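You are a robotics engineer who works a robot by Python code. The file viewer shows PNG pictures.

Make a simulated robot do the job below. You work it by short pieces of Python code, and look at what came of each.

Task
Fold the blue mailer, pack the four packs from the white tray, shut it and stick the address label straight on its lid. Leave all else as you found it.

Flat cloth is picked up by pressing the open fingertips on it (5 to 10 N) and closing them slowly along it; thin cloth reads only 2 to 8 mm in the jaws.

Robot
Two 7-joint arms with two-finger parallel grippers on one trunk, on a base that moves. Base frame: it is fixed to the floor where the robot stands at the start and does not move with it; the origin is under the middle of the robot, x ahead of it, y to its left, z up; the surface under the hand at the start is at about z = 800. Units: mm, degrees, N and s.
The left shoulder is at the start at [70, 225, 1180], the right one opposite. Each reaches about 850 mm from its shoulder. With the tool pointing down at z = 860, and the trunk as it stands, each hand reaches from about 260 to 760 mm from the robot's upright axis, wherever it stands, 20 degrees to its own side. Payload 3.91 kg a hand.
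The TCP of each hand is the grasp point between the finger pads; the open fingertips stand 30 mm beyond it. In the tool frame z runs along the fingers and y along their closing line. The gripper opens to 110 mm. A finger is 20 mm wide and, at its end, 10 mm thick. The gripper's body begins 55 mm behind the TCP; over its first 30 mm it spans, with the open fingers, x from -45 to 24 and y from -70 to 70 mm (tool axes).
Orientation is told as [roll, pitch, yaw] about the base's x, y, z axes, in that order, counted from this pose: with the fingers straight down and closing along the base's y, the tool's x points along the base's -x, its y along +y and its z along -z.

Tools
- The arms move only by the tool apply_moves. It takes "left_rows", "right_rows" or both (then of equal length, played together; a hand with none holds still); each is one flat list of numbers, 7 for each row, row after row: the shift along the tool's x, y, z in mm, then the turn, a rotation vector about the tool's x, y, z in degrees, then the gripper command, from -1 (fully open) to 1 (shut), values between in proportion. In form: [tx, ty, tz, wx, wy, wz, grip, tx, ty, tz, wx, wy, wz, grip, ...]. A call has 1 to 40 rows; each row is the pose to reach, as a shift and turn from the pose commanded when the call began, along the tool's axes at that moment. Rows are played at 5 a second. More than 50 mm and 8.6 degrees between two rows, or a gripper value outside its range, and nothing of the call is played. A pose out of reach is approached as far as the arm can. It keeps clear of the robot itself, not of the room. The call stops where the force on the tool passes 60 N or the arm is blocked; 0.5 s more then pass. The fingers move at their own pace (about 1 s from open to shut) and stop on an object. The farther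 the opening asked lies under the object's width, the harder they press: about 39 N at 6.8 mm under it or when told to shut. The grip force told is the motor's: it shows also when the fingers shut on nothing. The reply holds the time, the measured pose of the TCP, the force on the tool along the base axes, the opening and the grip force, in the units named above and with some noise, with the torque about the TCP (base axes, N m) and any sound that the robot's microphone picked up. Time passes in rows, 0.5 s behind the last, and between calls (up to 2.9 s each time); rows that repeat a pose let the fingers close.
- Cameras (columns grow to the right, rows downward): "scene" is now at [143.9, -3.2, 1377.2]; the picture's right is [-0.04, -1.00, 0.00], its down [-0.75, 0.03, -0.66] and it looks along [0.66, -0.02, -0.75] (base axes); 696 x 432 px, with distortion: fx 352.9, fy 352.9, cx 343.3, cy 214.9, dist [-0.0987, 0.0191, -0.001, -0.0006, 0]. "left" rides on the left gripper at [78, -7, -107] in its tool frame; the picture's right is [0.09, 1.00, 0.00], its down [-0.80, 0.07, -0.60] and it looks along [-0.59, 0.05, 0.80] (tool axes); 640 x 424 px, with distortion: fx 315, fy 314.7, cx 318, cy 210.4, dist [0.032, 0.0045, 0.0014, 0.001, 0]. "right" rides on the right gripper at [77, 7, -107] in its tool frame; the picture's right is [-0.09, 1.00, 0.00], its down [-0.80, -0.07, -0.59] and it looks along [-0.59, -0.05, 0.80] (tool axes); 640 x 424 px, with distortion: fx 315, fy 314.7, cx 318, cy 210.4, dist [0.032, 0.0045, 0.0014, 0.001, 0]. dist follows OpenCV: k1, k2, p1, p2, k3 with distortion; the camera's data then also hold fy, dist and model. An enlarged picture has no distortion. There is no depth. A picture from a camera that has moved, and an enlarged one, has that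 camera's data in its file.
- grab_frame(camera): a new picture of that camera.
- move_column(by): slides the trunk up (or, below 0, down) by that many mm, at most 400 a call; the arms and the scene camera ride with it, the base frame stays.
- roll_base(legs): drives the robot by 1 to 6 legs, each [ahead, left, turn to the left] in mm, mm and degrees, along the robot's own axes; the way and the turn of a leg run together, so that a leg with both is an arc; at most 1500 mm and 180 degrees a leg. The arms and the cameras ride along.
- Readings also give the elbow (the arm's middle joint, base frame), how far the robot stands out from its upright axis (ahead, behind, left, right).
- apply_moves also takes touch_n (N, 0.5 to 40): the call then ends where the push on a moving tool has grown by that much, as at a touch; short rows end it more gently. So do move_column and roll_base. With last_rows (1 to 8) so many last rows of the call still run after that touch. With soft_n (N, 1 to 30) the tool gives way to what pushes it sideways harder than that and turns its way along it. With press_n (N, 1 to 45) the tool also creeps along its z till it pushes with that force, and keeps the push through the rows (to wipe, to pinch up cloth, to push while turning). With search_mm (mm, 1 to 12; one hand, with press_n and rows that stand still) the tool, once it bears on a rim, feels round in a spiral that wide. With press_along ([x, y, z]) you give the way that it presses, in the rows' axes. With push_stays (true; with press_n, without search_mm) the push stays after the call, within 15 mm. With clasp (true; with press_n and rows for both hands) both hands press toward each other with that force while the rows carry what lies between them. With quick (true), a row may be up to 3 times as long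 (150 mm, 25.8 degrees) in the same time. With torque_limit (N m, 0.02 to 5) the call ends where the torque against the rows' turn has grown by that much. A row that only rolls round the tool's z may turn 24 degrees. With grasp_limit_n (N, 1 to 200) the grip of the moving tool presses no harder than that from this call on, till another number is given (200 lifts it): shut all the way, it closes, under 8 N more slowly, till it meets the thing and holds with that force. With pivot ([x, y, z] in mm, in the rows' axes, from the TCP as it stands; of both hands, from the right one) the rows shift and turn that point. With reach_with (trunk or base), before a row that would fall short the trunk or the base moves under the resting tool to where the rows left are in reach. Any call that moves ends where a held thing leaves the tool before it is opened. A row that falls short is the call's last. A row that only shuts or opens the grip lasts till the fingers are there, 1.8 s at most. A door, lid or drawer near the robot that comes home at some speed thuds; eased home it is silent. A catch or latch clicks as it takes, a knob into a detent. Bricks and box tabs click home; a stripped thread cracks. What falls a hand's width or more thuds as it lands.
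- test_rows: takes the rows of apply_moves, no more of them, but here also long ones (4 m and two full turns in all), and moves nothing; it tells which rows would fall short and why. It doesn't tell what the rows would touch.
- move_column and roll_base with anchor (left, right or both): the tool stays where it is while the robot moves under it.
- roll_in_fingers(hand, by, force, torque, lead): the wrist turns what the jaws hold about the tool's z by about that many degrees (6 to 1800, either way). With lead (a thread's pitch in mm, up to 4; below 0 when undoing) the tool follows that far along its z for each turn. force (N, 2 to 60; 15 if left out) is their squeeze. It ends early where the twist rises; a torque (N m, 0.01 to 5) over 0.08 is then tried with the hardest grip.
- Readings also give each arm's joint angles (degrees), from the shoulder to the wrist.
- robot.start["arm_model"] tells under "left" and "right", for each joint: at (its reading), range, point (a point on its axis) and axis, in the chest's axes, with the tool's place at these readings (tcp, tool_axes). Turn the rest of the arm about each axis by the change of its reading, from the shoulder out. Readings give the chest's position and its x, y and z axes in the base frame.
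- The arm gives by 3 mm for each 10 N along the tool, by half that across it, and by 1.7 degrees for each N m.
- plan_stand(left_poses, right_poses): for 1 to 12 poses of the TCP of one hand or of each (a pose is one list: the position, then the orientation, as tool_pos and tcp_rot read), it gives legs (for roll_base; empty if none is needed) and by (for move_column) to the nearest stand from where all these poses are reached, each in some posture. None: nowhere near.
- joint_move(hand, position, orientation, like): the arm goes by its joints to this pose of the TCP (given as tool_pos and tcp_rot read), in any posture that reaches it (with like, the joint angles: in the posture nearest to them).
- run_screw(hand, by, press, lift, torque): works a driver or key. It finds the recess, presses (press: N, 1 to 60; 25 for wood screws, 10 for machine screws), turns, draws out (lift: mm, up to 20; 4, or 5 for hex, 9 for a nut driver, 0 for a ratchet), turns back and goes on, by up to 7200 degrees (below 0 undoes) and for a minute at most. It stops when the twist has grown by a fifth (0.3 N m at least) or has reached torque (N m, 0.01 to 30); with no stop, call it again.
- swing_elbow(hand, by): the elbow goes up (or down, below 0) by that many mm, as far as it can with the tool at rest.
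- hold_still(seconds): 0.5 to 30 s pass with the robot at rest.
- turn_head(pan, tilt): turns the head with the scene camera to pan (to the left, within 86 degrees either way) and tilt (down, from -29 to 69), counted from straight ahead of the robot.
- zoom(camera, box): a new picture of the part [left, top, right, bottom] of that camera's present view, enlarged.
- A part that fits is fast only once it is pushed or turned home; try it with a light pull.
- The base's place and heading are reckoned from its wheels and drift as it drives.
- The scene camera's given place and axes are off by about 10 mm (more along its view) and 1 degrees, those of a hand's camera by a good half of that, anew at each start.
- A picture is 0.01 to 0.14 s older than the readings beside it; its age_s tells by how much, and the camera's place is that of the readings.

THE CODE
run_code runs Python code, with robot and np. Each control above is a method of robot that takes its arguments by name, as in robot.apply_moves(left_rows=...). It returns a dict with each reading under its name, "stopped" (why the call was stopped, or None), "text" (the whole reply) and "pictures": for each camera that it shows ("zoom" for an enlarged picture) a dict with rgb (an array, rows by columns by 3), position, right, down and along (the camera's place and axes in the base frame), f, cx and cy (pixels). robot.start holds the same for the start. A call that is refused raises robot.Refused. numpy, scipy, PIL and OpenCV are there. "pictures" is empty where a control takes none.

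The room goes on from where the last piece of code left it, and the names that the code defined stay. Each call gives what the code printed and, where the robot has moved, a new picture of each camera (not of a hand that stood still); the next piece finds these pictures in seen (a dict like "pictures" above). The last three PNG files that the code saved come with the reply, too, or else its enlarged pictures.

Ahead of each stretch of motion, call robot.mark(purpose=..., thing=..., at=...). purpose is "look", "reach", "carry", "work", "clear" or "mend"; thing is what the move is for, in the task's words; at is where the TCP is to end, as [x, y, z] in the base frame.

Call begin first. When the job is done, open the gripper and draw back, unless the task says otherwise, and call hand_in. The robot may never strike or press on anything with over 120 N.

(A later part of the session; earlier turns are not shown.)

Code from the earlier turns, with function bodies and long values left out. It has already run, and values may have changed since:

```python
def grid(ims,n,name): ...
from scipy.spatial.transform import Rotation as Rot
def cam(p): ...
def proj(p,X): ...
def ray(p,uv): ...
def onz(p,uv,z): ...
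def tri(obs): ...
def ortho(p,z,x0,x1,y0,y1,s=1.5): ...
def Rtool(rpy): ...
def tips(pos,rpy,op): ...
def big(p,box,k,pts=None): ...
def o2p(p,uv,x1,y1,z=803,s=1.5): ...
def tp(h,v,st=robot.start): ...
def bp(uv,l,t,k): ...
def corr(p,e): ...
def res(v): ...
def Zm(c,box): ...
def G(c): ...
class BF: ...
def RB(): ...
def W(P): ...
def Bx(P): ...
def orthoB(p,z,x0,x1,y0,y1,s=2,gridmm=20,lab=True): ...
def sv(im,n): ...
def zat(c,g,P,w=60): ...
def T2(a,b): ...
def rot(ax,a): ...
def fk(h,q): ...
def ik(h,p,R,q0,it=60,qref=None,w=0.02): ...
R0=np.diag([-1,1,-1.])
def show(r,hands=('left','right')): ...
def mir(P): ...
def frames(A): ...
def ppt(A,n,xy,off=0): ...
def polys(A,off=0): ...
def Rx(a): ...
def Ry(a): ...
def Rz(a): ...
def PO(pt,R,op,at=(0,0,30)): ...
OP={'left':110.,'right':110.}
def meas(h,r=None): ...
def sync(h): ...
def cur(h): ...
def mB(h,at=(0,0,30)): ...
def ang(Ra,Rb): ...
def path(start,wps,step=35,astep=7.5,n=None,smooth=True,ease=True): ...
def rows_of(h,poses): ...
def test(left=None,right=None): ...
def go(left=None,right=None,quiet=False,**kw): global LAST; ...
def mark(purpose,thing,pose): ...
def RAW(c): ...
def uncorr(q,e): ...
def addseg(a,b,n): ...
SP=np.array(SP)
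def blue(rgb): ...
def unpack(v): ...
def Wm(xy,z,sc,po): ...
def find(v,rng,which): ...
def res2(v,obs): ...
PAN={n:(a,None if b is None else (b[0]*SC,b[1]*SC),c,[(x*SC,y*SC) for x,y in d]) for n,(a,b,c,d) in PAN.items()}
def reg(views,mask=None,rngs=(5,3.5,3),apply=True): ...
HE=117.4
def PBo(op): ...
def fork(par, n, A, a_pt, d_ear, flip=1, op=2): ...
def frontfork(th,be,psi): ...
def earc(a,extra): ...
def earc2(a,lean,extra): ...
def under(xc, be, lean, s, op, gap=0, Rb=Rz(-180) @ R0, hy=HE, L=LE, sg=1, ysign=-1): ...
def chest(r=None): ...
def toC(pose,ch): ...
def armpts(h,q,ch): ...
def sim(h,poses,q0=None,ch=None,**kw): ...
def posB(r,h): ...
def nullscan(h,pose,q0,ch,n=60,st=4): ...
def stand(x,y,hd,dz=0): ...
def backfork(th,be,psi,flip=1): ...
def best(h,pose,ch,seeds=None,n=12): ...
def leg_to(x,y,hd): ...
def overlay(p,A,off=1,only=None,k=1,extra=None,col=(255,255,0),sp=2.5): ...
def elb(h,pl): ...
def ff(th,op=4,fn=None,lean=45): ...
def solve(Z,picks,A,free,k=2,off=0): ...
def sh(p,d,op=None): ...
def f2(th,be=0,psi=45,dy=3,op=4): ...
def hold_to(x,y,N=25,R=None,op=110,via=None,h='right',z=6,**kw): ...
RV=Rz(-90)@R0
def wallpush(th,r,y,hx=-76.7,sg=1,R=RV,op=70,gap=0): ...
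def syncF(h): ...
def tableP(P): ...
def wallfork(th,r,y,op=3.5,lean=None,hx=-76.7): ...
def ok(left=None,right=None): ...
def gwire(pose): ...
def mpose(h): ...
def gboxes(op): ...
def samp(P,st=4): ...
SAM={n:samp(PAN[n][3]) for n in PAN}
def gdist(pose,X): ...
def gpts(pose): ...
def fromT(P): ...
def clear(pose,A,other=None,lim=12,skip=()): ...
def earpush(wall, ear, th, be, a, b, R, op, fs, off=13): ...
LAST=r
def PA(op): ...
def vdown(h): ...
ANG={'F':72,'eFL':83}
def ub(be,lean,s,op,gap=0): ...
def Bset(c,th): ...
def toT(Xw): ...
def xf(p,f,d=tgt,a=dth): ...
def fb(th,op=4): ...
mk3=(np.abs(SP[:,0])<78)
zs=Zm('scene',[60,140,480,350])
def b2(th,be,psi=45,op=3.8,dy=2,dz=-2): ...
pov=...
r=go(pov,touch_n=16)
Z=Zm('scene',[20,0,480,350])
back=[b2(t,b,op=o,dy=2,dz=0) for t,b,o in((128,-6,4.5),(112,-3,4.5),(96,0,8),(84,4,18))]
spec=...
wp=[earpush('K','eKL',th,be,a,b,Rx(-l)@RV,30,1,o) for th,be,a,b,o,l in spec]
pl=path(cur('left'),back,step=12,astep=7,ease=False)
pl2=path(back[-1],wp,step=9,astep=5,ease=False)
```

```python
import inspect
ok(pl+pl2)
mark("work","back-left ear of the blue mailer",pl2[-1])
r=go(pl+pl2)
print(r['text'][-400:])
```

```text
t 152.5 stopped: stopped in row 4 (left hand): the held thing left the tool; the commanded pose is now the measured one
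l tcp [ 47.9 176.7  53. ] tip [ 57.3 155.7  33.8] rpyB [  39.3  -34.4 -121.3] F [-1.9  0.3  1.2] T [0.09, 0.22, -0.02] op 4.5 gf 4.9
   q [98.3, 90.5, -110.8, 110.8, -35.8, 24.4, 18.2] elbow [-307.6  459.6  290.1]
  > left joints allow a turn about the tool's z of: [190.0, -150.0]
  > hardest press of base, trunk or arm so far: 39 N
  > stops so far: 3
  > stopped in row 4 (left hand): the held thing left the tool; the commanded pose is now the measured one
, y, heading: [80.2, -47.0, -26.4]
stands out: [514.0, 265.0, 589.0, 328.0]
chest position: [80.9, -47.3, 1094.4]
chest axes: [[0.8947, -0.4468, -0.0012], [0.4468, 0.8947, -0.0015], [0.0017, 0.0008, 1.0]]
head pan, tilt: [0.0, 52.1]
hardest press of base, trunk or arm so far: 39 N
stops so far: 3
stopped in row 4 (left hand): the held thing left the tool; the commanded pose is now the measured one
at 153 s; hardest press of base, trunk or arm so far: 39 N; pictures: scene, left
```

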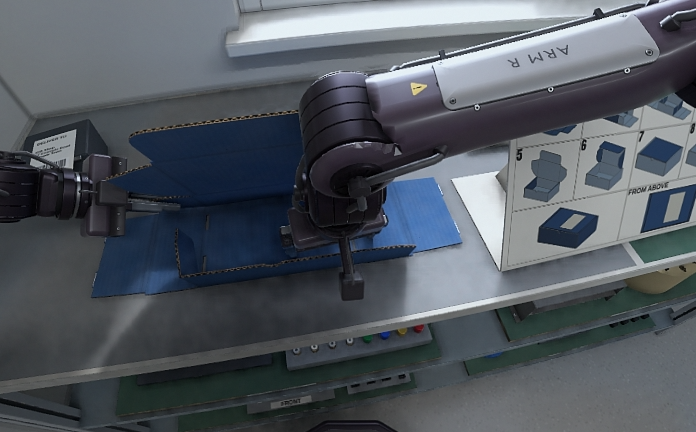

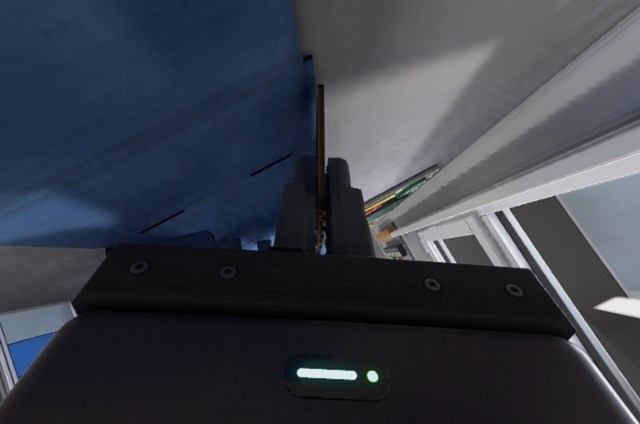

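```python
show(LAST,['right'])
rest=(pl+pl2)[2:]
ok(rest)
r=go(rest)
show(r,['right'])
```

```text
t 152.5 stopped: stopped in row 4 (left hand): the held thing left the tool; the commanded pose is now the measured one
r tcp [-48.2 -82.3  32.3] tip [-37.6 -81.2   4.2] rpyB [ -0.1 -20.7   6.6] F [ 4.7 -2.9 27.2] T [-0.05, -0.2, -0.04] op 109.7 gf 0.0
   q [106.8, 11.1, -107.7, 111.0, -68.3, -10.3, 173.4] elbow [-164.5 -361.2  374.4]
  > left joints allow a turn about the tool's z of: [190.0, -150.0]
  > hardest press of base, trunk or arm so far: 39 N
  > stops so far: 3
  > stopped in row 4 (left hand): the held thing left the tool; the commanded pose is now the measured one
t 158.5 stopped: None
l tcp [35.4 73.8 70.5] tip [35.6 73.5 40.5] rpyB [  0.4  -0.4 -89.5] F [-0.5  0.3 -0.3] T [0.01, 0.01, -0.04] op 30.6 gf 0.1
   q [118.1, 40.1, -119.6, 103.0, -74.3, 17.8, 69.5] elbow [-126.3  308.8  399.7]
  > left joints allow a turn about the tool's z of: [250.0, -100.0]
  > hardest press of base, trunk or arm so far: 39 N
  > stops so far: 3
t 158.5 stopped: None
r tcp [-48.2 -82.3  32.3] tip [-37.7 -81.1   4.2] rpyB [  0.  -20.6   6.5] F [ 3.9 -2.  27.7] T [-0.1, -0.15, -0.07] op 109.7 gf 0.0
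   q [106.2, 11.1, -106.9, 110.9, -69.2, -10.6, 173.4] elbow [-164.3 -363.4  371.1]
  > left joints allow a turn about the tool's z of: [250.0, -100.0]
  > hardest press of base, trunk or arm so far: 39 N
  > stops so far: 3
at 159 s; hardest press of base, trunk or arm so far: 39 N; pictures: scene, left
```

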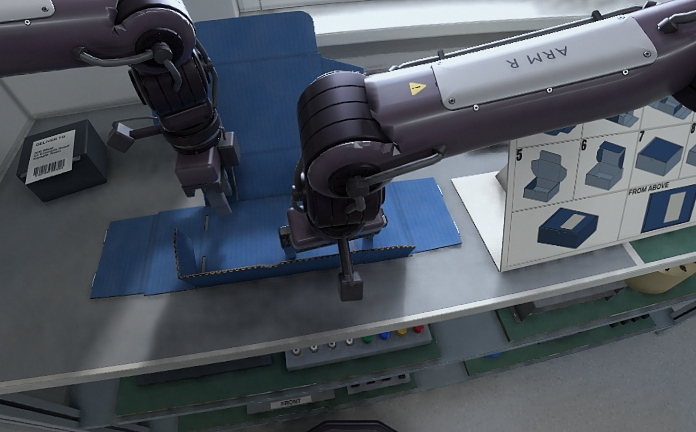

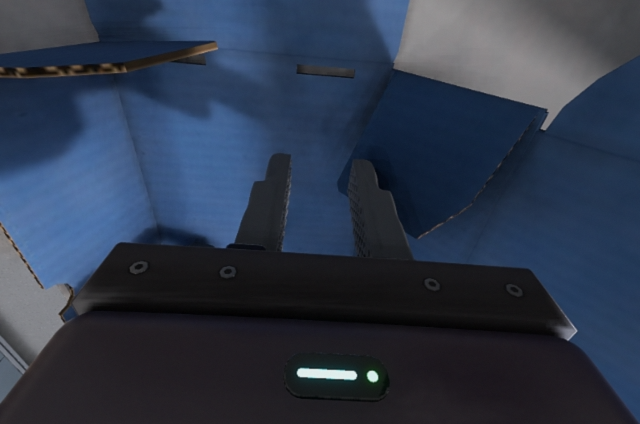

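```python
Z=G('left');S=G('scene')
A=dict(ANG);A.update({'K':60,'eKL':140})
sv(overlay(Z,A,k=2,only=['base','K','eKL','eFL','F','lid']),'a.png')
Z2=Zm('scene',[120,0,400,300])
sv(overlay(Z2,A,k=2,only=['base','K','eKL','eFL','F','lid','tuck','dL']),'b.png')
print(PAN)
```

```text
56), np.float64(-117.38996533568793)), (np.float64(-154.3038005891756), np.float64(-10.915381392160333)), (np.float64(-143.88457289665894), np.float64(0.0)), (np.float64(-154.3038005891756), np.float64(10.915381392160333)), (np.float64(-154.3038005891756), np.float64(117.38996533568793)), (np.float64(-76.70536196490852), np.float64(117.38996533568793))]), 'K': ('base', (np.float64(75.91151604547868), np.float64(0.0)), (0, -1, 0), [(np.float64(75.91151604547868), np.float64(-117.38996533568793)), (np.float64(153.3114931898883), np.float64(-117.38996533568793)), (np.float64(153.3114931898883), np.float64(117.38996533568793)), (np.float64(75.91151604547868), np.float64(117.38996533568793))]), 'lid': ('K', (np.float64(153.3114931898883), np.float64(0.0)), (0, -1, 0), [(np.float64(153.3114931898883), np.float64(-109.15381392160333)), (np.float64(302.15760308298377), np.float64(-109.15381392160333)), (np.float64(302.15760308298377), np.float64(109.15381392160333)), (np.float64(153.3114931898883), np.float64(109.15381392160333))]), 'tuck': ('lid', (np.float64(302.15760308298377), np.float64(0.0)), (0, -1, 0), [(np.float64(302.15760308298377), np.float64(-104.19227692516681)), (np.float64(354.25374154556715), np.float64(-104.19227692516681)), (np.float64(368.1460451355894), np.float64(-98.23843252944299)), (np.float64(374.0998895313132), np.float64(-84.34612893942075)), (np.float64(374.0998895313132), np.float64(84.34612893942075)), (np.float64(368.1460451355894), np.float64(98.23843252944299)), (np.float64(354.25374154556715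), np.float64(104.19227692516681)), (np.float64(302.15760308298377), np.float64(104.19227692516681))]), 'eFL': ('F', (np.float64(0.0), np.float64(117.38996533568793)), (1, 0, 0), [(np.float64(-80.37689934227154), np.float64(117.38996533568793)), (np.float64(-80.37689934227154), np.float64(186.0576373663693)), (np.float64(-83.8499752397771), np.float64(189.53071326387487)), (np.float64(-136.44226740200415), np.float64(189.53071326387487)), (np.float64(-148.84610989309544), np.float64(164.72302828169228)), (np.float64(-151.3268783913137), np.float64(117.38996533568793))]), 'eKL': ('K', (np.float64(0.0), np.float64(117.38996533568793)), (1, 0, 0), [(np.float64(79.88074564262789), np.float64(117.38996533568793)), (np.float64(79.88074564262789), np.float64(186.0576373663693)), (np.float64(83.35382154013345), np.float64(189.53071326387487)), (np.float64(135.9461137023605), np.float64(189.53071326387487)), (np.float64(148.3499561934518), np.float64(164.72302828169228)), (np.float64(150.83072469167004), np.float64(117.38996533568793))]), 'dL': ('lid', (np.float64(0.0), np.float64(109.15381392160333)), (1, 0, 0), [(np.float64(155.79226168810655), np.float64(109.15381392160333)), (np.float64(157.28072278703752), np.float64(119.07688791447636)), (np.float64(161.74610608383037), np.float64(129.99226930663667)), (np.float64(168.6922578788415), np.float64(140.90765069879703)), (np.float64(177.62302447242723), np.float64(150.33457099202639)), (np.float64(194.49225026031138), np.float64(163.730720882405)), (np.float64(217.31532044391935), np.float64(177.62302447242723)), (np.float64(271.39607370507736), np.float64(177.62302447242723)), (np.float64(294.71529758832895), np.float64(109.15381392160333))]), 'oL': ('base', (np.float64(0.0), np.float64(120.36688753354984)), (1, 0, 0), [(np.float64(-77.39997714440963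), np.float64(120.36688753354984)), (np.float64(-77.39997714440963), np.float64(198.7591720772468)), (np.float64(76.90382344476598), np.float64(198.7591720772468)), (np.float64(76.90382344476598), np.float64(120.36688753354984))]), 'sL': ('oL', (np.float64(0.0), np.float64(198.7591720772468)), (1, 0, 0), [(np.float64(-73.92690124690407), np.float64(198.7591720772468)), (np.float64(-73.92690124690407), np.float64(205.4076316524717)), (np.float64(72.93459384761677), np.float64(205.4076316524717)), (np.float64(72.93459384761677), np.float64(198.7591720772468))]), 'iL': ('sL', (np.float64(0.0), np.float64(205.4076316524717)), (1, 0, 0), [(np.float64(-73.92690124690407), np.float64(205.4076316524717)), (np.float64(-70.94997904904216), np.float64(281.12068621809294)), (np.float64(-55.569214360088964), np.float64(281.12068621809294)), (np.float64(-53.58459956151436), np.float64(284.2960698958123)), (np.float64(-27.784607180044482), np.float64(284.2960698958123)), (np.float64(-25.799992381469878), np.float64(281.12068621809294)), (np.float64(24.807684982182572), np.float64(281.12068621809294)), (np.float64(26.79229978075718), np.float64(284.2960698958123)), (np.float64(52.592292162227054), np.float64(284.2960698958123)), (np.float64(54.576906960801665), np.float64(281.12068621809294)), (np.float64(70.25536386954104), np.float64(281.12068621809294)), (np.float64(72.93459384761677), np.float64(205.4076316524717))]), 'eFR': ('F', (np.float64(0.0), np.float64(-117.38996533568793)), (-1, 0, 0), [(np.float64(-80.37689934227154), np.float64(-117.38996533568793)), (np.float64(-80.37689934227154), np.float64(-186.0576373663693)), (np.float64(-83.8499752397771), np.float64(-189.53071326387487)), (np.float64(-136.44226740200415), np.float64(-189.53071326387487)), (np.float64(-148.84610989309544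), np.float64(-164.72302828169228)), (np.float64(-151.3268783913137), np.float64(-117.38996533568793))]), 'eKR': ('K', (np.float64(0.0), np.float64(-117.38996533568793)), (-1, 0, 0), [(np.float64(79.88074564262789), np.float64(-117.38996533568793)), (np.float64(79.88074564262789), np.float64(-186.0576373663693)), (np.float64(83.35382154013345), np.float64(-189.53071326387487)), (np.float64(135.9461137023605), np.float64(-189.53071326387487)), (np.float64(148.3499561934518), np.float64(-164.72302828169228)), (np.float64(150.83072469167004), np.float64(-117.38996533568793))]), 'dR': ('lid', (np.float64(0.0), np.float64(-109.15381392160333)), (-1, 0, 0), [(np.float64(155.79226168810655), np.float64(-109.15381392160333)), (np.float64(157.28072278703752), np.float64(-119.07688791447636)), (np.float64(161.74610608383037), np.float64(-129.99226930663667)), (np.float64(168.6922578788415), np.float64(-140.90765069879703)), (np.float64(177.62302447242723), np.float64(-150.33457099202639)), (np.float64(194.49225026031138), np.float64(-163.730720882405)), (np.float64(217.31532044391935), np.float64(-177.62302447242723)), (np.float64(271.39607370507736), np.float64(-177.62302447242723)), (np.float64(294.71529758832895), np.float64(-109.15381392160333))]), 'oR': ('base', (np.float64(0.0), np.float64(-120.36688753354984)), (-1, 0, 0), [(np.float64(-77.39997714440963), np.float64(-120.36688753354984)), (np.float64(-77.39997714440963), np.float64(-198.7591720772468)), (np.float64(76.90382344476598), np.float64(-198.7591720772468)), (np.float64(76.90382344476598), np.float64(-120.36688753354984))]), 'sR': ('oR', (np.float64(0.0), np.float64(-198.7591720772468)), (-1, 0, 0), [(np.float64(-73.92690124690407), np.float64(-198.7591720772468)), (np.float64(-73.92690124690407), np.float64(-205.4076316524717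)), (np.float64(72.93459384761677), np.float64(-205.4076316524717)), (np.float64(72.93459384761677), np.float64(-198.7591720772468))]), 'iR': ('sR', (np.float64(0.0), np.float64(-205.4076316524717)), (-1, 0, 0), [(np.float64(-73.92690124690407), np.float64(-205.4076316524717)), (np.float64(-70.94997904904216), np.float64(-281.12068621809294)), (np.float64(-55.569214360088964), np.float64(-281.12068621809294)), (np.float64(-53.58459956151436), np.float64(-284.2960698958123)), (np.float64(-27.784607180044482), np.float64(-284.2960698958123)), (np.float64(-25.799992381469878), np.float64(-281.12068621809294)), (np.float64(24.807684982182572), np.float64(-281.12068621809294)), (np.float64(26.79229978075718), np.float64(-284.2960698958123)), (np.float64(52.592292162227054), np.float64(-284.2960698958123)), (np.float64(54.576906960801665), np.float64(-281.12068621809294)), (np.float64(70.25536386954104), np.float64(-281.12068621809294)), (np.float64(72.93459384761677), np.float64(-205.4076316524717))])}
at 159 s; hardest press of base, trunk or arm so far: 39 N; pictures: a.png, b.png
```

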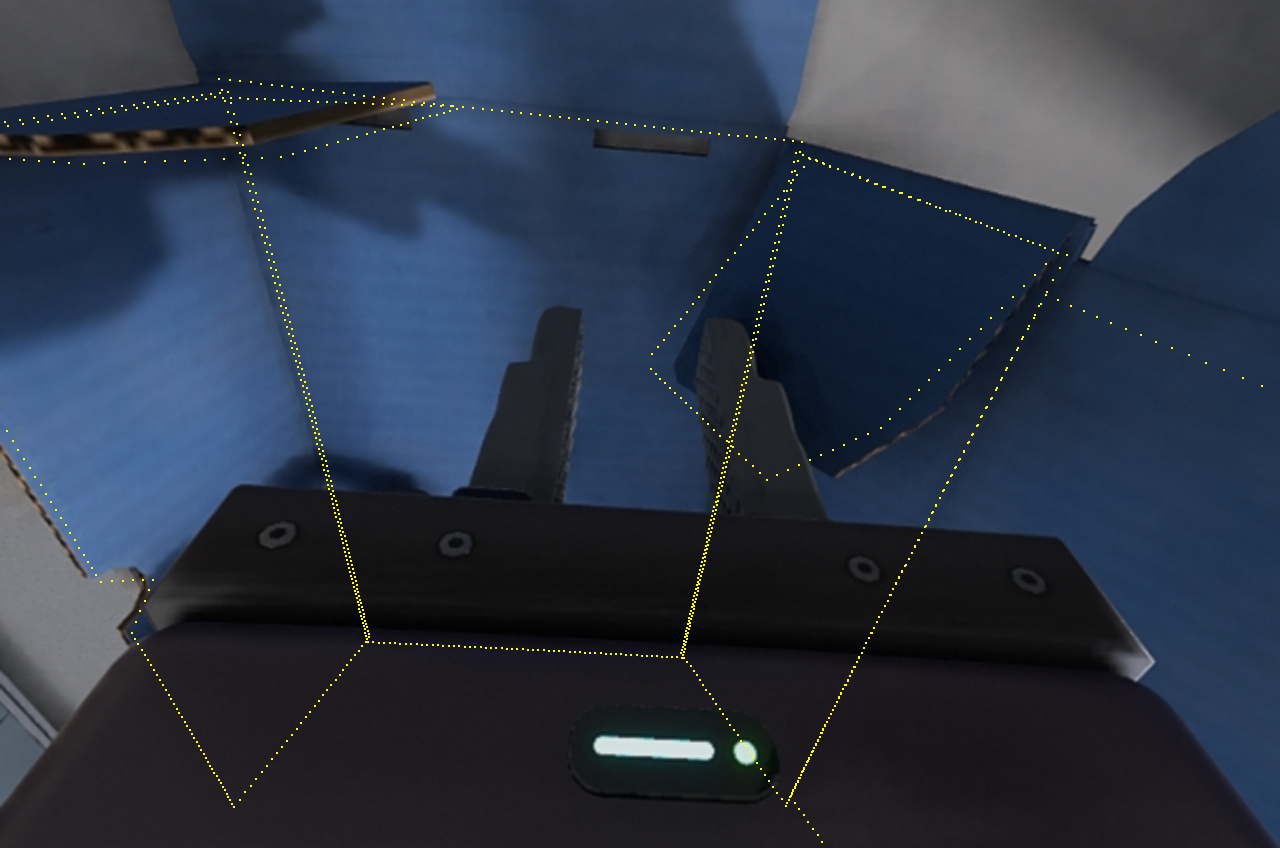

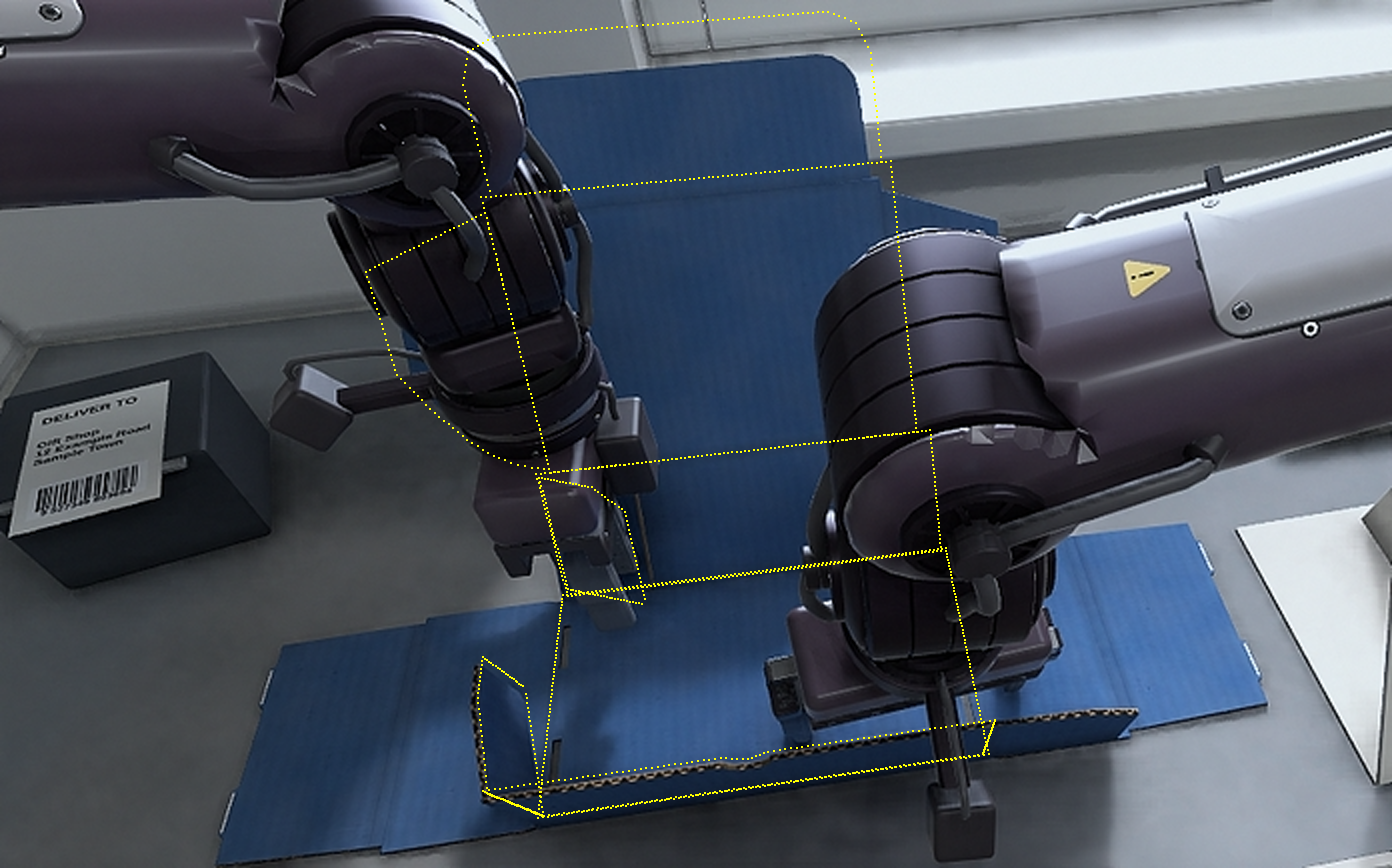

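```python
o=solve(Z,[('eKL',(135.9,189.5),(835,476)),('eKL',(150.8,117.4),(1090,222)),('eKL',(79.9,186),(675,368)),('eKL',(148.3,164.7),(945,410))],A,['K','eKL'])
o2=solve(Z2,[('lid',(302.2,-109.2),(880,179)),('tuck',(374.1,-84.3),(818,55)),('tuck',(354,-104.2),(860,95))],A,['K','lid'])
print(mpose('left'))
print(clear(mpose('left'),{**A,**o},other=mpose('right')))
```

```text
{'K': 46.7, 'eKL': 137.7} res [ 0.  5.  5. 14. -5. -4.  5.  7.]
{'K': 44.6, 'lid': 0.7} res [ 4.  2.  9.  3.  5. -4.]
(array([35.4, 73.8, 70.5]), array([[-0.,  1.,  0.],
       [ 1.,  0., -0.],
       [-0.,  0., -1.]]), 30.6)
eKL/f+:-5
at 159 s; hardest press of base, trunk or arm so far: 39 N; pictures: none, as the robot has not moved
```

```python
def gap(pose,A,n):
    T=frames(A);v,g=gdist(pose,SAM[n]@T[n][0].T+T[n][1]);return v-1.15,g
p0=cur('left');print(p0[0],gap(p0,{'K':46,'eKL':138},'eKL'),gap(p0,{'K':47,'eKL':141},'eKL'))
for d in [(0,0,0),(6,-4,-6),(9,-6,-8),(10,-6,-9),(12,-6,-10)]:
    q=sh(p0,d)
    print(d,[(e,round(gap(q,{'K':45,'eKL':e},'eKL')[0],1)) for e in (140,145,150,155,160)],clear(q,{'K':45,'eKL':155,'F':72,'eFL':84}))
T=frames({'K':46,'eKL':138})['eKL'];tip=p0[0]+np.array([20,0,-30]);print(T[0].T@(tip-T[1]))
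print(gboxes(30))
```

```text
[36.1 75.3 70.3] (np.float64(-3.259313024768827), 'f+') (np.float64(-2.163229005162689), 'f+')
(0, 0, 0) [(140, np.float64(-2.2)), (145, np.float64(0.9)), (150, np.float64(6.0)), (155, np.float64(11.5)), (160, np.float64(17.0))] eKL/f+:11
(6, -4, -6) [(140, np.float64(-5.5)), (145, np.float64(-5.1)), (150, np.float64(-1.8)), (155, np.float64(2.3)), (160, np.float64(7.7))] eKL/f+:2
(9, -6, -8) [(140, np.float64(-5.8)), (145, np.float64(-5.5)), (150, np.float64(-3.8)), (155, np.float64(-0.3)), (160, np.float64(4.0))] eKL/f+:-0
(10, -6, -9) [(140, np.float64(-5.7)), (145, np.float64(-5.8)), (150, np.float64(-4.1)), (155, np.float64(-1.3)), (160, np.float64(2.8))] eKL/f+:-1
(12, -6, -10) [(140, np.float64(-5.8)), (145, np.float64(-5.7)), (150, np.float64(-5.4)), (155, np.float64(-2.1)), (160, np.float64(1.2))] eKL/f+:-2
[ 90.4 176.4  -1.7]
[('f+', array([-10.3,  15. ,   0. ]), array([10.3, 25. , 30. ])), ('f+', array([-10.5,  15. , -42. ]), array([10.5, 29. ,  0. ])), ('car', array([-13.,  15., -68.]), array([ 13.,  31., -42.])), ('f-', array([-10.3, -25. ,   0. ]), array([ 10.3, -15. ,  30. ])), ('f-', array([-10.5, -29. , -42. ]), array([ 10.5, -15. ,   0. ])), ('car', array([-13., -31., -68.]), array([ 13., -15., -42.])), ('body', array([ -25.,  -58., -104.]), array([ 25.,  58., -55.])), ('bump', array([ -46.,  -22., -102.]), array([-24.,  22., -60.])), ('cam', array([  66.,  -18., -130.]), array([102.,  18., -93.])), ('brk', array([  25.,   -9., -135.]), array([  70.,    9., -112.]))]
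at 159 s; hardest press of base, trunk or arm so far: 39 N; pictures: none, as the robot has not moved
```

```python
q1=sh(p0,(11,-4,-7))
print([(e,round(gap(q1,{'K':45,'eKL':e},'eKL')[0],1)) for e in (145,150,155,160)])
T=frames({'K':45,'eKL':153})['eKL']
for dy in(-10,10):
    for dx in(15,25): print(T[0].T@(q1[0]+np.array([dx,dy,-30])-T[1])-[76,117.4,0])
# retreat as the ear springs back, then hover
w1=sh(p0,(-8,8,22),34); w2=sh(p0,(-14,22,55),48)
hov=PO((30,119,112),RV,76)
pa=path(p0,[q1],step=6,ease=False)+path(q1,[w1,w2,hov],step=22)
for p in pa: print(p[0].round(0),round(p[2]),clear(p,{'K':52,'eKL':90,'F':72,'eFL':84},other=mpose('right'),lim=5))
elb('left',pa);ok(pa)
```

```text
[(145, np.float64(-5.7)), (150, np.float64(-4.2)), (155, np.float64(-0.9)), (160, np.float64(3.9))]
[13.  64.7 -2.6]
[20.  61.5  3.7]
[ 13.   46.9 -11.7]
[20.  43.7 -5.4]
[40. 74. 68.] 30 
[43. 73. 66.] 30 
[47. 71. 63.] 30 
[37. 77. 76.] 32 
[28. 84. 94.] 35 
[ 23.  93. 117.] 44 
[ 24. 105. 133.] 60 
[ 30. 119. 142.] 76 
left err 0.1 0.0 elbow min [-161.4  296.5  395. ] max [-122.   336.8  421.8] 
  qmin [ 116.3   37.3 -120.4   98.3  -83.4   18.4   61.2] qmax [ 127.6   45.5 -118.5  104.9  -73.5   24.5   67.9]
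at 159 s; hardest press of base, trunk or arm so far: 39 N; pictures: scene
```

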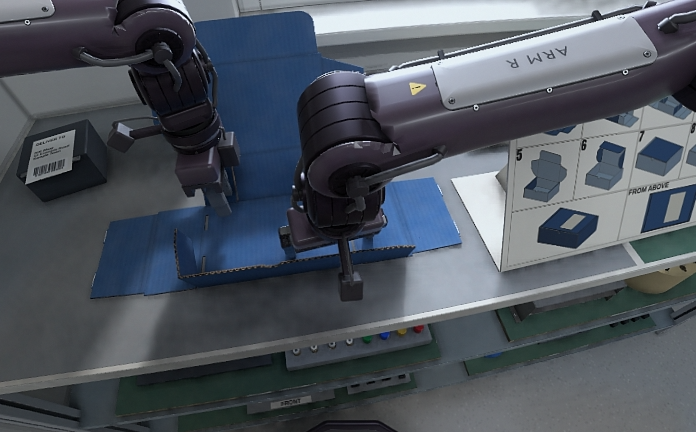

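```python
mark("work","back-left ear of the blue mailer",q1)
r=go(pa)
Z=G('left');A={'K':52,'eKL':90,'F':72,'eFL':84}
sv(overlay(Z,A,k=2,only=['base','K','eKL','eFL','F']),'a.png')
Z2=Zm('scene',[120,130,330,300])
sv(overlay(Z2,A,k=2,only=['base','K','eKL','eFL','F']),'b.png')
```

```text
t 160.5 stopped: None
l tcp [ 29.5 117.2 141.2] tip [ 29.9 117.1 111.2] rpyB [  0.7  -0.2 -89.5] F [ 0.2 -0.4  0.3] T [-0.01, 0.01, 0.01] op 76.7 gf 0.0
   q [133.9, 44.1, -126.9, 106.0, -77.6, 27.2, 64.4] elbow [-169.6  330.2  443. ]
  > left joints allow a turn about the tool's z of: [240.0, -110.0]
  > hardest press of base, trunk or arm so far: 39 N
  > stops so far: 3
at 161 s; hardest press of base, trunk or arm so far: 39 N; pictures: scene, left, a.png, b.png
```

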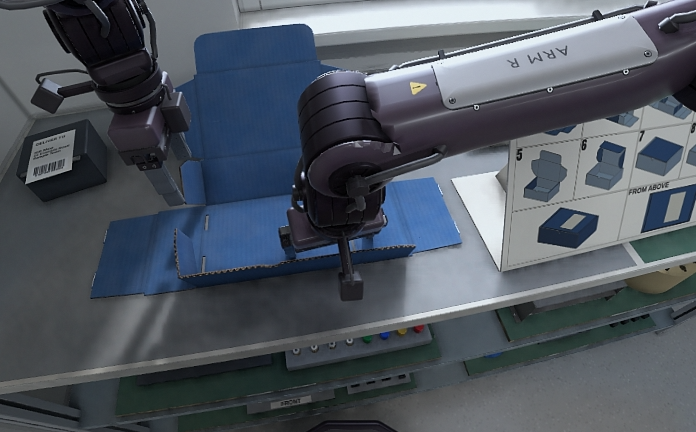

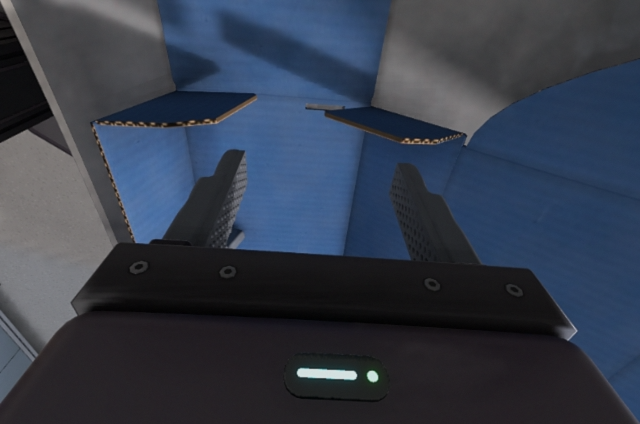

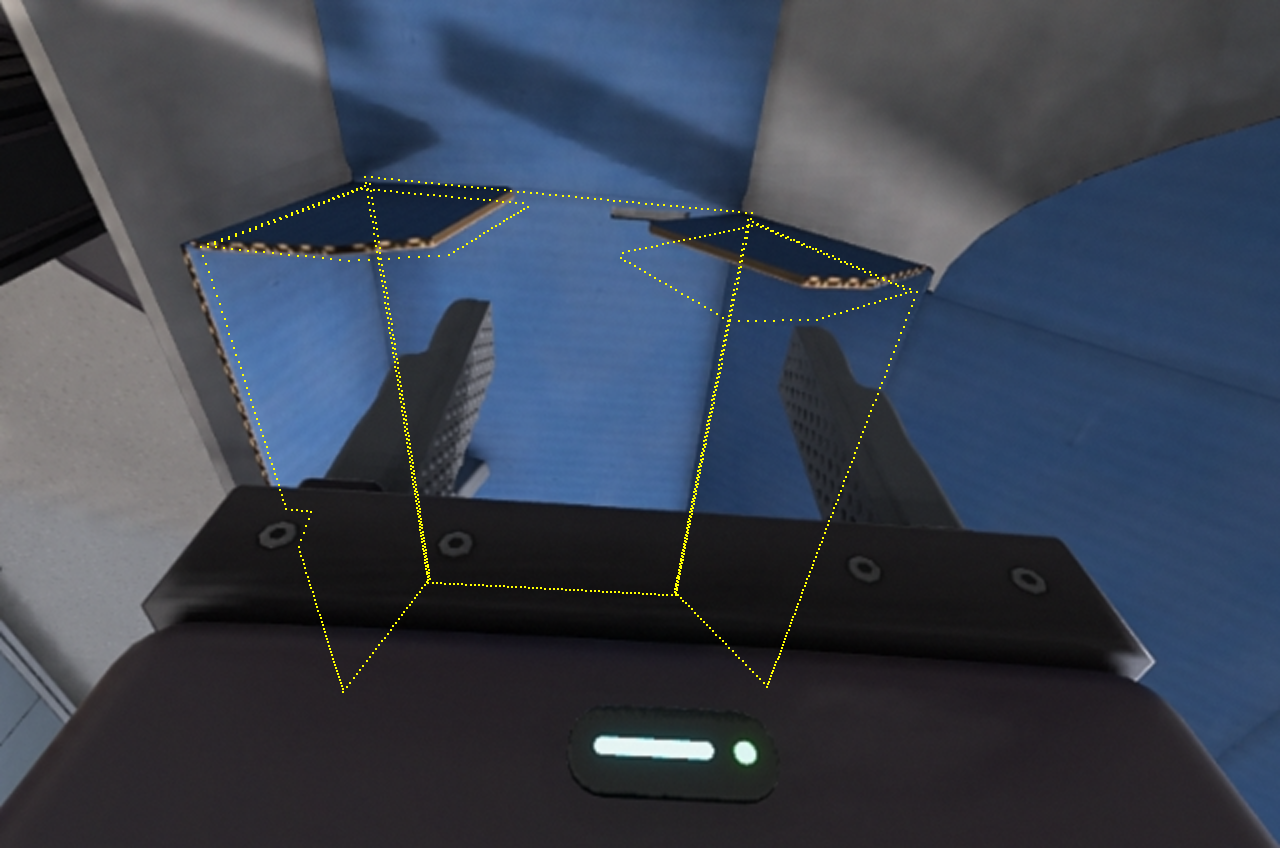

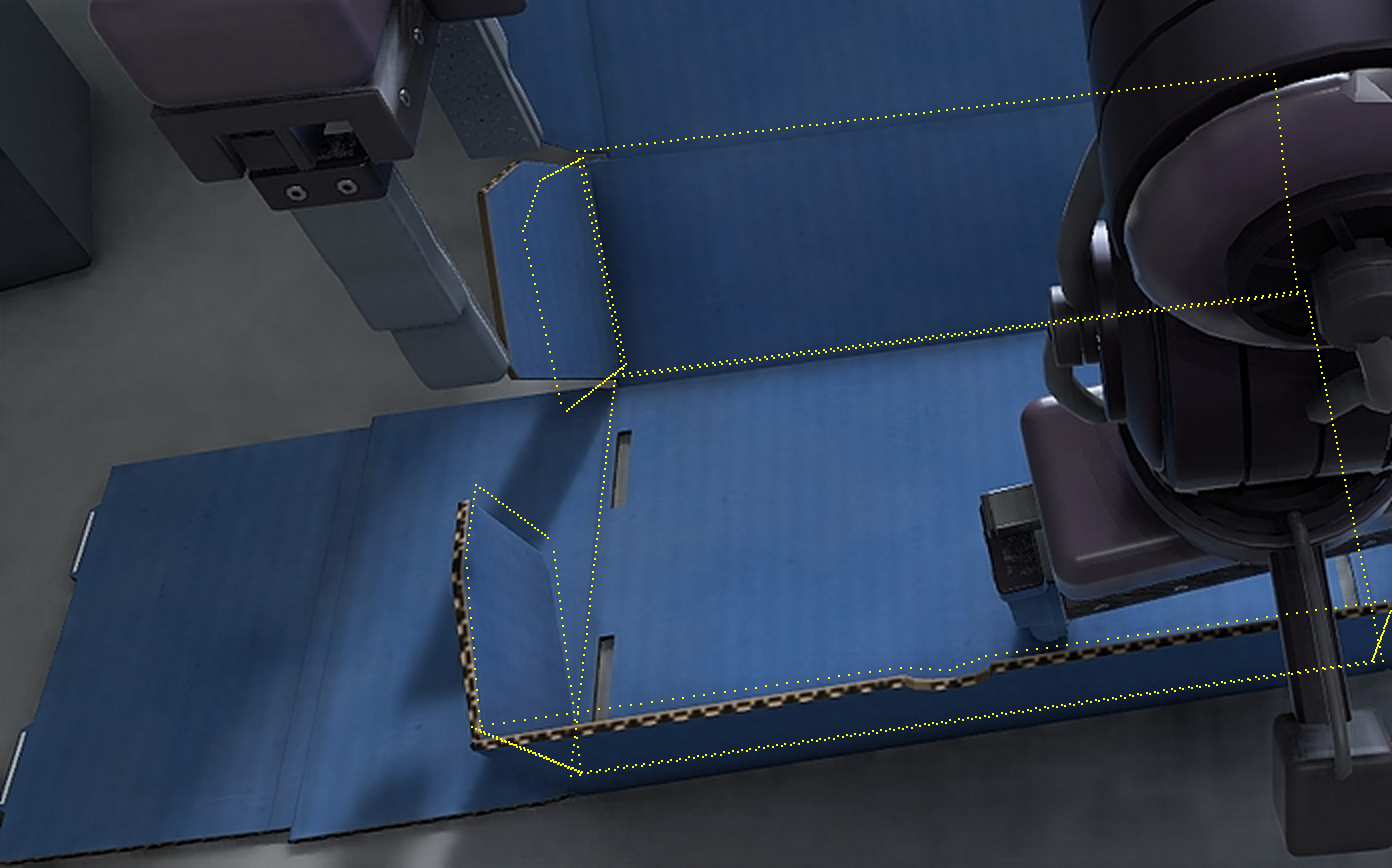

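```python
S=G('scene');Z3=Zm('scene',[80,190,300,310]);Z4=Zm('scene',[330,160,480,270])
reg([Z3,Z4],mk3,apply=False);reg([Z],mk3,apply=False)
o=solve(Z,[('eKL',(135.9,189.5),(805,284)),('eKL',(150.8,117.4),(930,270)),('eKL',(83.4,189.5),(652,230)),('eKL',(148.3,164.7),(872,285))],A,['K','eKL'])
o=solve(Z,[('eFL',(-136.4,189.5),(432,241)),('eFL',(-151.3,117.4),(190,246)),('eFL',(-83.8,189.5),(511,194)),('eFL',(-148.8,164.7),(322,250))],A,['F','eFL'])
o=solve(Z2,[('eKL',(135.9,189.5),(482,192)),('eKL',(83.4,189.5),(510,375)),('eKL',(148.3,164.7),(517,160))],A,['K','eKL'])
o=solve(Z2,[('eFL',(-136.4,189.5),(463,503)),('eFL',(-151.3,117.4),(476,742)),('eFL',(-148.8,164.7),(458,572))],A,['F','eFL'])
for a,b in(((805,284),(482,192)),((432,241),(463,503)),((872,285),(517,160)),((322,250),(458,572))):
    print(Bx(tri([Z,Z2],[np.array(a)/2-.25,np.array(b)/2-.25])[0]) if False else '', end='')
```

```text
reg 60 [542.68, -146.49, -16.58] was [ 546.4 -147.7] -17.47 rms 0.58
reg 9 [550.48, -149.44, -14.12] was [ 546.4 -147.7] -17.47 rms 1.09
{'K': 41.4, 'eKL': 79.9} res [-3. -1. -0.  9.  5. -2.  3.  5.]
{'F': 68.7, 'eFL': 81.3} res [-6. -0.  3. -7.  7.  1.  3. -2.]
{'K': 43.2, 'eKL': 80.2} res [-1.  5.  1. -5.  0. -1.]
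{'F': 69.0, 'eFL': 83.3} res [ -1. -10.  -0.   5.  -3.  -2.]
at 161 s; hardest press of base, trunk or arm so far: 39 N; pictures: 277_zoom.png, 278_zoom.png
```

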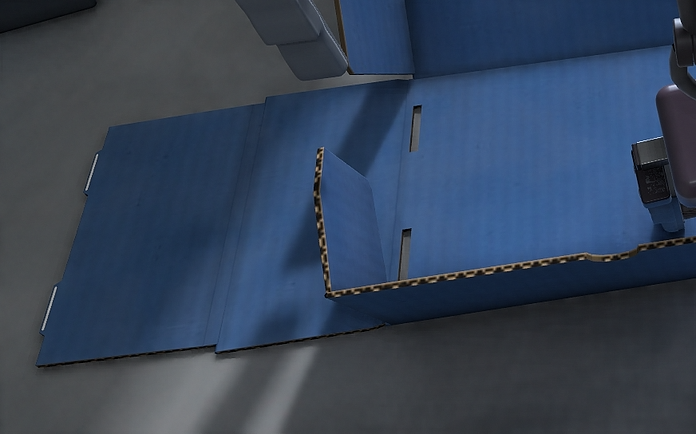

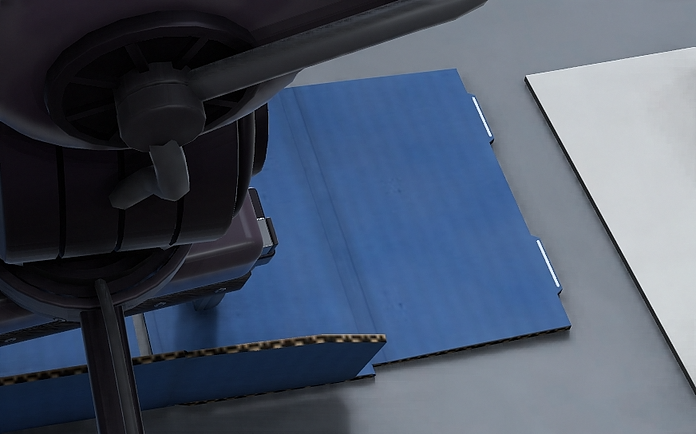

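```python
reg([Z3,Z4],mk3,apply=True)
A={'K':42,'eKL':80,'F':71,'eFL':83}
a1=solve(Z,[('eKL',(135.9,189.5),(805,284)),('eKL',(150.8,117.4),(930,270)),('eKL',(83.4,189.5),(652,230)),('eKL',(148.3,164.7),(872,285))],A,['K','eKL'])
a2=solve(Z,[('eFL',(-136.4,189.5),(432,241)),('eFL',(-151.3,117.4),(190,246)),('eFL',(-83.8,189.5),(511,194)),('eFL',(-148.8,164.7),(322,250))],A,['F','eFL'])
a3=solve(Z2,[('eKL',(135.9,189.5),(482,192)),('eKL',(83.4,189.5),(510,375)),('eKL',(148.3,164.7),(517,160))],A,['K','eKL'])
a4=solve(Z2,[('eFL',(-136.4,189.5),(463,503)),('eFL',(-151.3,117.4),(476,742)),('eFL',(-148.8,164.7),(458,572))],A,['F','eFL'])
for a,b in(((805,284),(482,192)),((872,285),(517,160)),((432,241),(463,503)),((322,250),(458,572)),((190,246),(476,742))):
    X,e=tri([(Z,np.array(a)/2-.25),(Z2,np.array(b)/2-.25)]);print(Bx(X),np.round(e,1))
A={'K':40.5,'eKL':80,'F':71.5,'eFL':83}
for n,xy in(('eKL',(135.9,189.5)),('eKL',(148.3,164.7)),('eFL',(-136.4,189.5)),('eFL',(-148.8,164.7)),('eFL',(-151.3,117.4))):print(ppt(A,n,xy))
sv(overlay(Z,A,k=2,only=['base','K','eKL','eFL','F','oL']),'a.png')
sv(overlay(Z2,A,k=2,only=['base','K','eKL','eFL','F','oL','iL']),'b.png')
```

```text
reg 60 [542.68, -146.49, -16.58] was [ 546.4 -147.7] -17.47 rms 0.58
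{'K': 37.3, 'eKL': 80.8} res [-0. -1. -9. -2. -0.  2.  2. -1.]
{'F': 72.5, 'eFL': 81.9} res [-4. -0. -2. -0. -1. -1.  5.  1.]
{'K': 39.4, 'eKL': 81.6} res [ 0.  4. -0. -5.  0.  4.]
{'F': 73.6, 'eFL': 81.9} res [ 0. -2.  3.  1. -1. -0.]
[ 80.6 128.6  93.1] [0.5 0.5]
[104.4 124.8  82.5] [0. 0.]
[-25.7 127.4  78.4] [0.2 0.2]
[-54.  123.8  84.9] [1. 1.]
[-97.8 117.8  73.4] [0.1 0.1]
[ 75.4 129.9  94. ]
[100.7 125.6  83.4]
[-27.8 126.2  80.3]
[-55.1 123.2  84.3]
[-100.4  117.4   71.7]
at 161 s; hardest press of base, trunk or arm so far: 39 N; pictures: a.png, b.png
```

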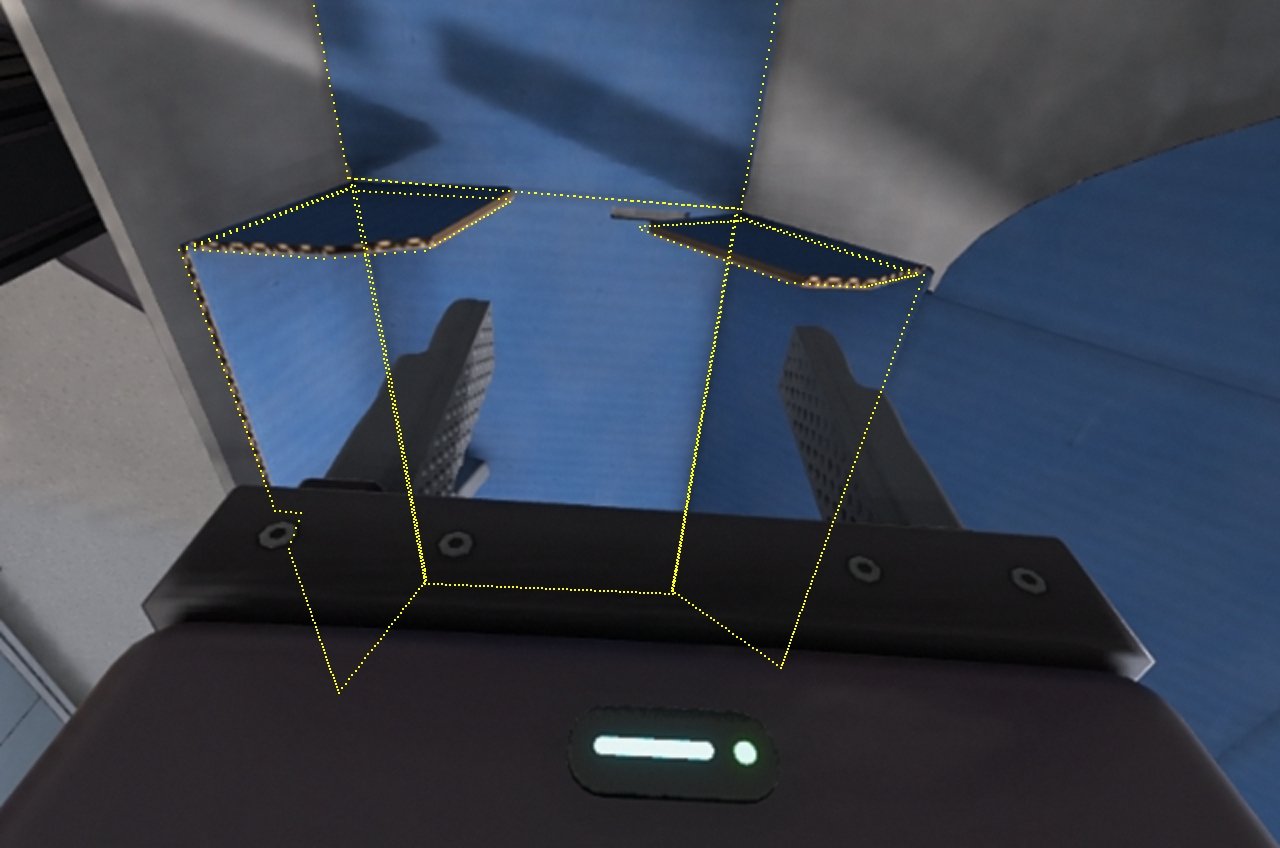

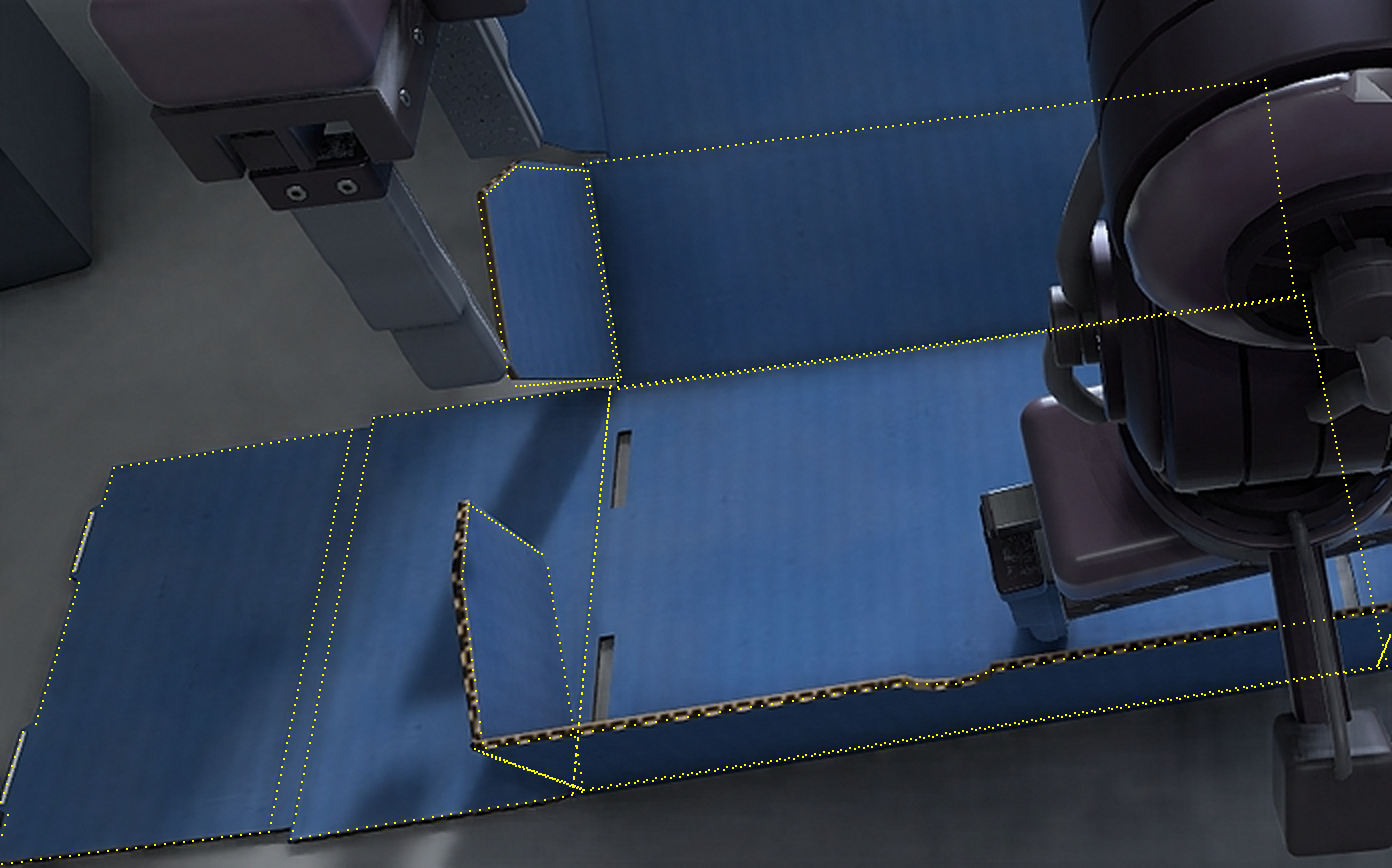

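```python
sync('left')
def eartop(w,th,b,e=81.5,sy=1,dn=0):
    a=75-3*b/47.3-dn
    return ppt({w:th,'e'+w+('L' if sy>0 else 'R'):e},'e'+w+('L' if sy>0 else 'R'),((75.9+a) if w=='K' else -(76.7+a),sy*(HE+b)))
def two(Pk,Pf,Rb=RV):
    d=Pk-Pf;op=np.hypot(d[0],d[2]);pit=np.degrees(np.arctan2(-d[2],d[0]))
    return PO((Pk+Pf)/2,Ry(pit)@Rb,op)
def one(Pk,op,pit,Rb=RV): return PO(Pk,Ry(pit)@Rb,op,(0,op/2,30))
print(RV)
hook=[one(eartop('K',k,43,dn=1.5),108,p) for k,p in((40,3),(46,4),(52,5),(58,6),(64,6),(69,4.5))]
for k,f in((74,73.5),(78,77.5),(82,82),(85.5,85.5),(88.5,88.5)):
    Pk=eartop('K',k,43,dn=1.2);Pf=eartop('F',f,50,dn=0.6);Pf[1]=Pk[1];hook.append(two(Pk,Pf))
pre=one(eartop('K',38.5,43)+[9,0,18],108,3);pre2=one(eartop('K',38.5,43)+[5,0,1],108,3)
pa=path(cur('left'),[pre,pre2],step=18)
for p in pa: print(p[0].round(0),round(p[2]),clear(p,{'K':38.5,'eKL':81,'F':73,'eFL':82},other=mpose('right'),lim=8))
for p,k,f in zip(hook,(40,46,52,58,64,69,74,78,82,85.5,88.5),(73,)*6+(73.5,77.5,82,85.5,88.5)): print(p[0].round(1),round(p[2],1),Rot.from_matrix(p[1]@R0).as_euler('xyz',degrees=True).round(1),clear(p,{'K':k,'eKL':81,'F':f,'eFL':82},other=mpose('right'),lim=8))
elb('left',pa+hook);ok(pa+hook)
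```

```text
[[-0.  1.  0.]
 [ 1.  0.  0.]
 [ 0.  0. -1.]]
[ 56. 122. 137.] 93 
[ 63. 124. 129.] 108 
[ 59. 124. 113.] 108 eKL/f+:3
[ 50.4 123.7 111.9] 108.0 [ -3.   0. -90.] eKL/f+:-2
[ 42.7 123.7 115.1] 108.0 [ -4.   0. -90.] eKL/f+:-2
[ 34.8 123.7 117.5] 108.0 [ -5.   0. -90.] eKL/f+:-3
[ 26.8 123.7 119. ] 108.0 [ -6.   0. -90.] eKL/f+:-2
[ 18.1 123.7 118.7] 108.0 [ -6.   0. -90.] eKL/f+:-2
[ 10.1 123.7 116.4] 108.0 [ -4.5   0.  -90. ] eFL/f-:6 eKL/f+:-3
[  3.2 123.7 112.2] 104.1 [ -1.3   0.  -90. ] eFL/f-:-1 eKL/f+:-2
[  3.2 123.7 110.3] 92.9 [ -1.2   0.  -90. ] eFL/f-:-1 eKL/f+:-2
[  3.4 123.7 107.8] 81.3 [ -0.8   0.  -90. ] eFL/f-:-2 eKL/f+:-3
[  3.3 123.7 105.5] 72.1 [ -0.6   0.  -90. ] eFL/f-:-2 eKL/f+:-3
[  3.2 123.7 103.3] 64.4 [ -0.3   0.  -90. ] eFL/f-:-2 eKL/f+:-3
left err 0.1 0.0 elbow min [-165.8  312.5  423.8] max [-141.8  352.9  440.8] 
  qmin [ 128.    39.  -129.6   94.7  -78.2   22.4   57.9] qmax [ 132.    48.1 -127.6  112.9  -75.1   31.3   68.7]
at 161 s; hardest press of base, trunk or arm so far: 39 N; pictures: scene
```

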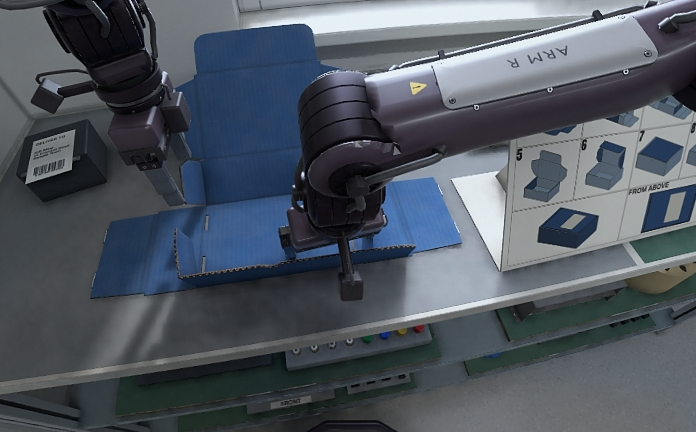

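```python
mark("work","back wall of the blue mailer",hook[-1])
r=go(pa+hook[:6])
Z=G('left');A={'K':69,'eKL':81,'F':73,'eFL':82}
sv(overlay(Z,A,k=2,only=['base','K','eKL','eFL','F']),'a.png')
Z2=Zm('scene',[120,130,330,300])
sv(overlay(Z2,A,k=2,only=['base','K','eKL','eFL','F']),'b.png')
```

```text
t 162.8 stopped: None
l tcp [ 10.1 124.5 118.4] tip [  7.8 124.4  88.5] rpyB [ -4.5  -0.2 -90.1] F [-0.4 -0.2  3.5] T [0.03, -0.17, 0.02] op 108.7 gf 0.0
   q [134.6, 44.7, -131.7, 108.9, -74.9, 30.1, 65.7] elbow [-163.3  341.4  442.3]
  > left joints allow a turn about the tool's z of: [240.0, -100.0]
  > hardest press of base, trunk or arm so far: 39 N
  > stops so far: 3
at 163 s; hardest press of base, trunk or arm so far: 39 N; pictures: scene, left, a.png, b.png
```

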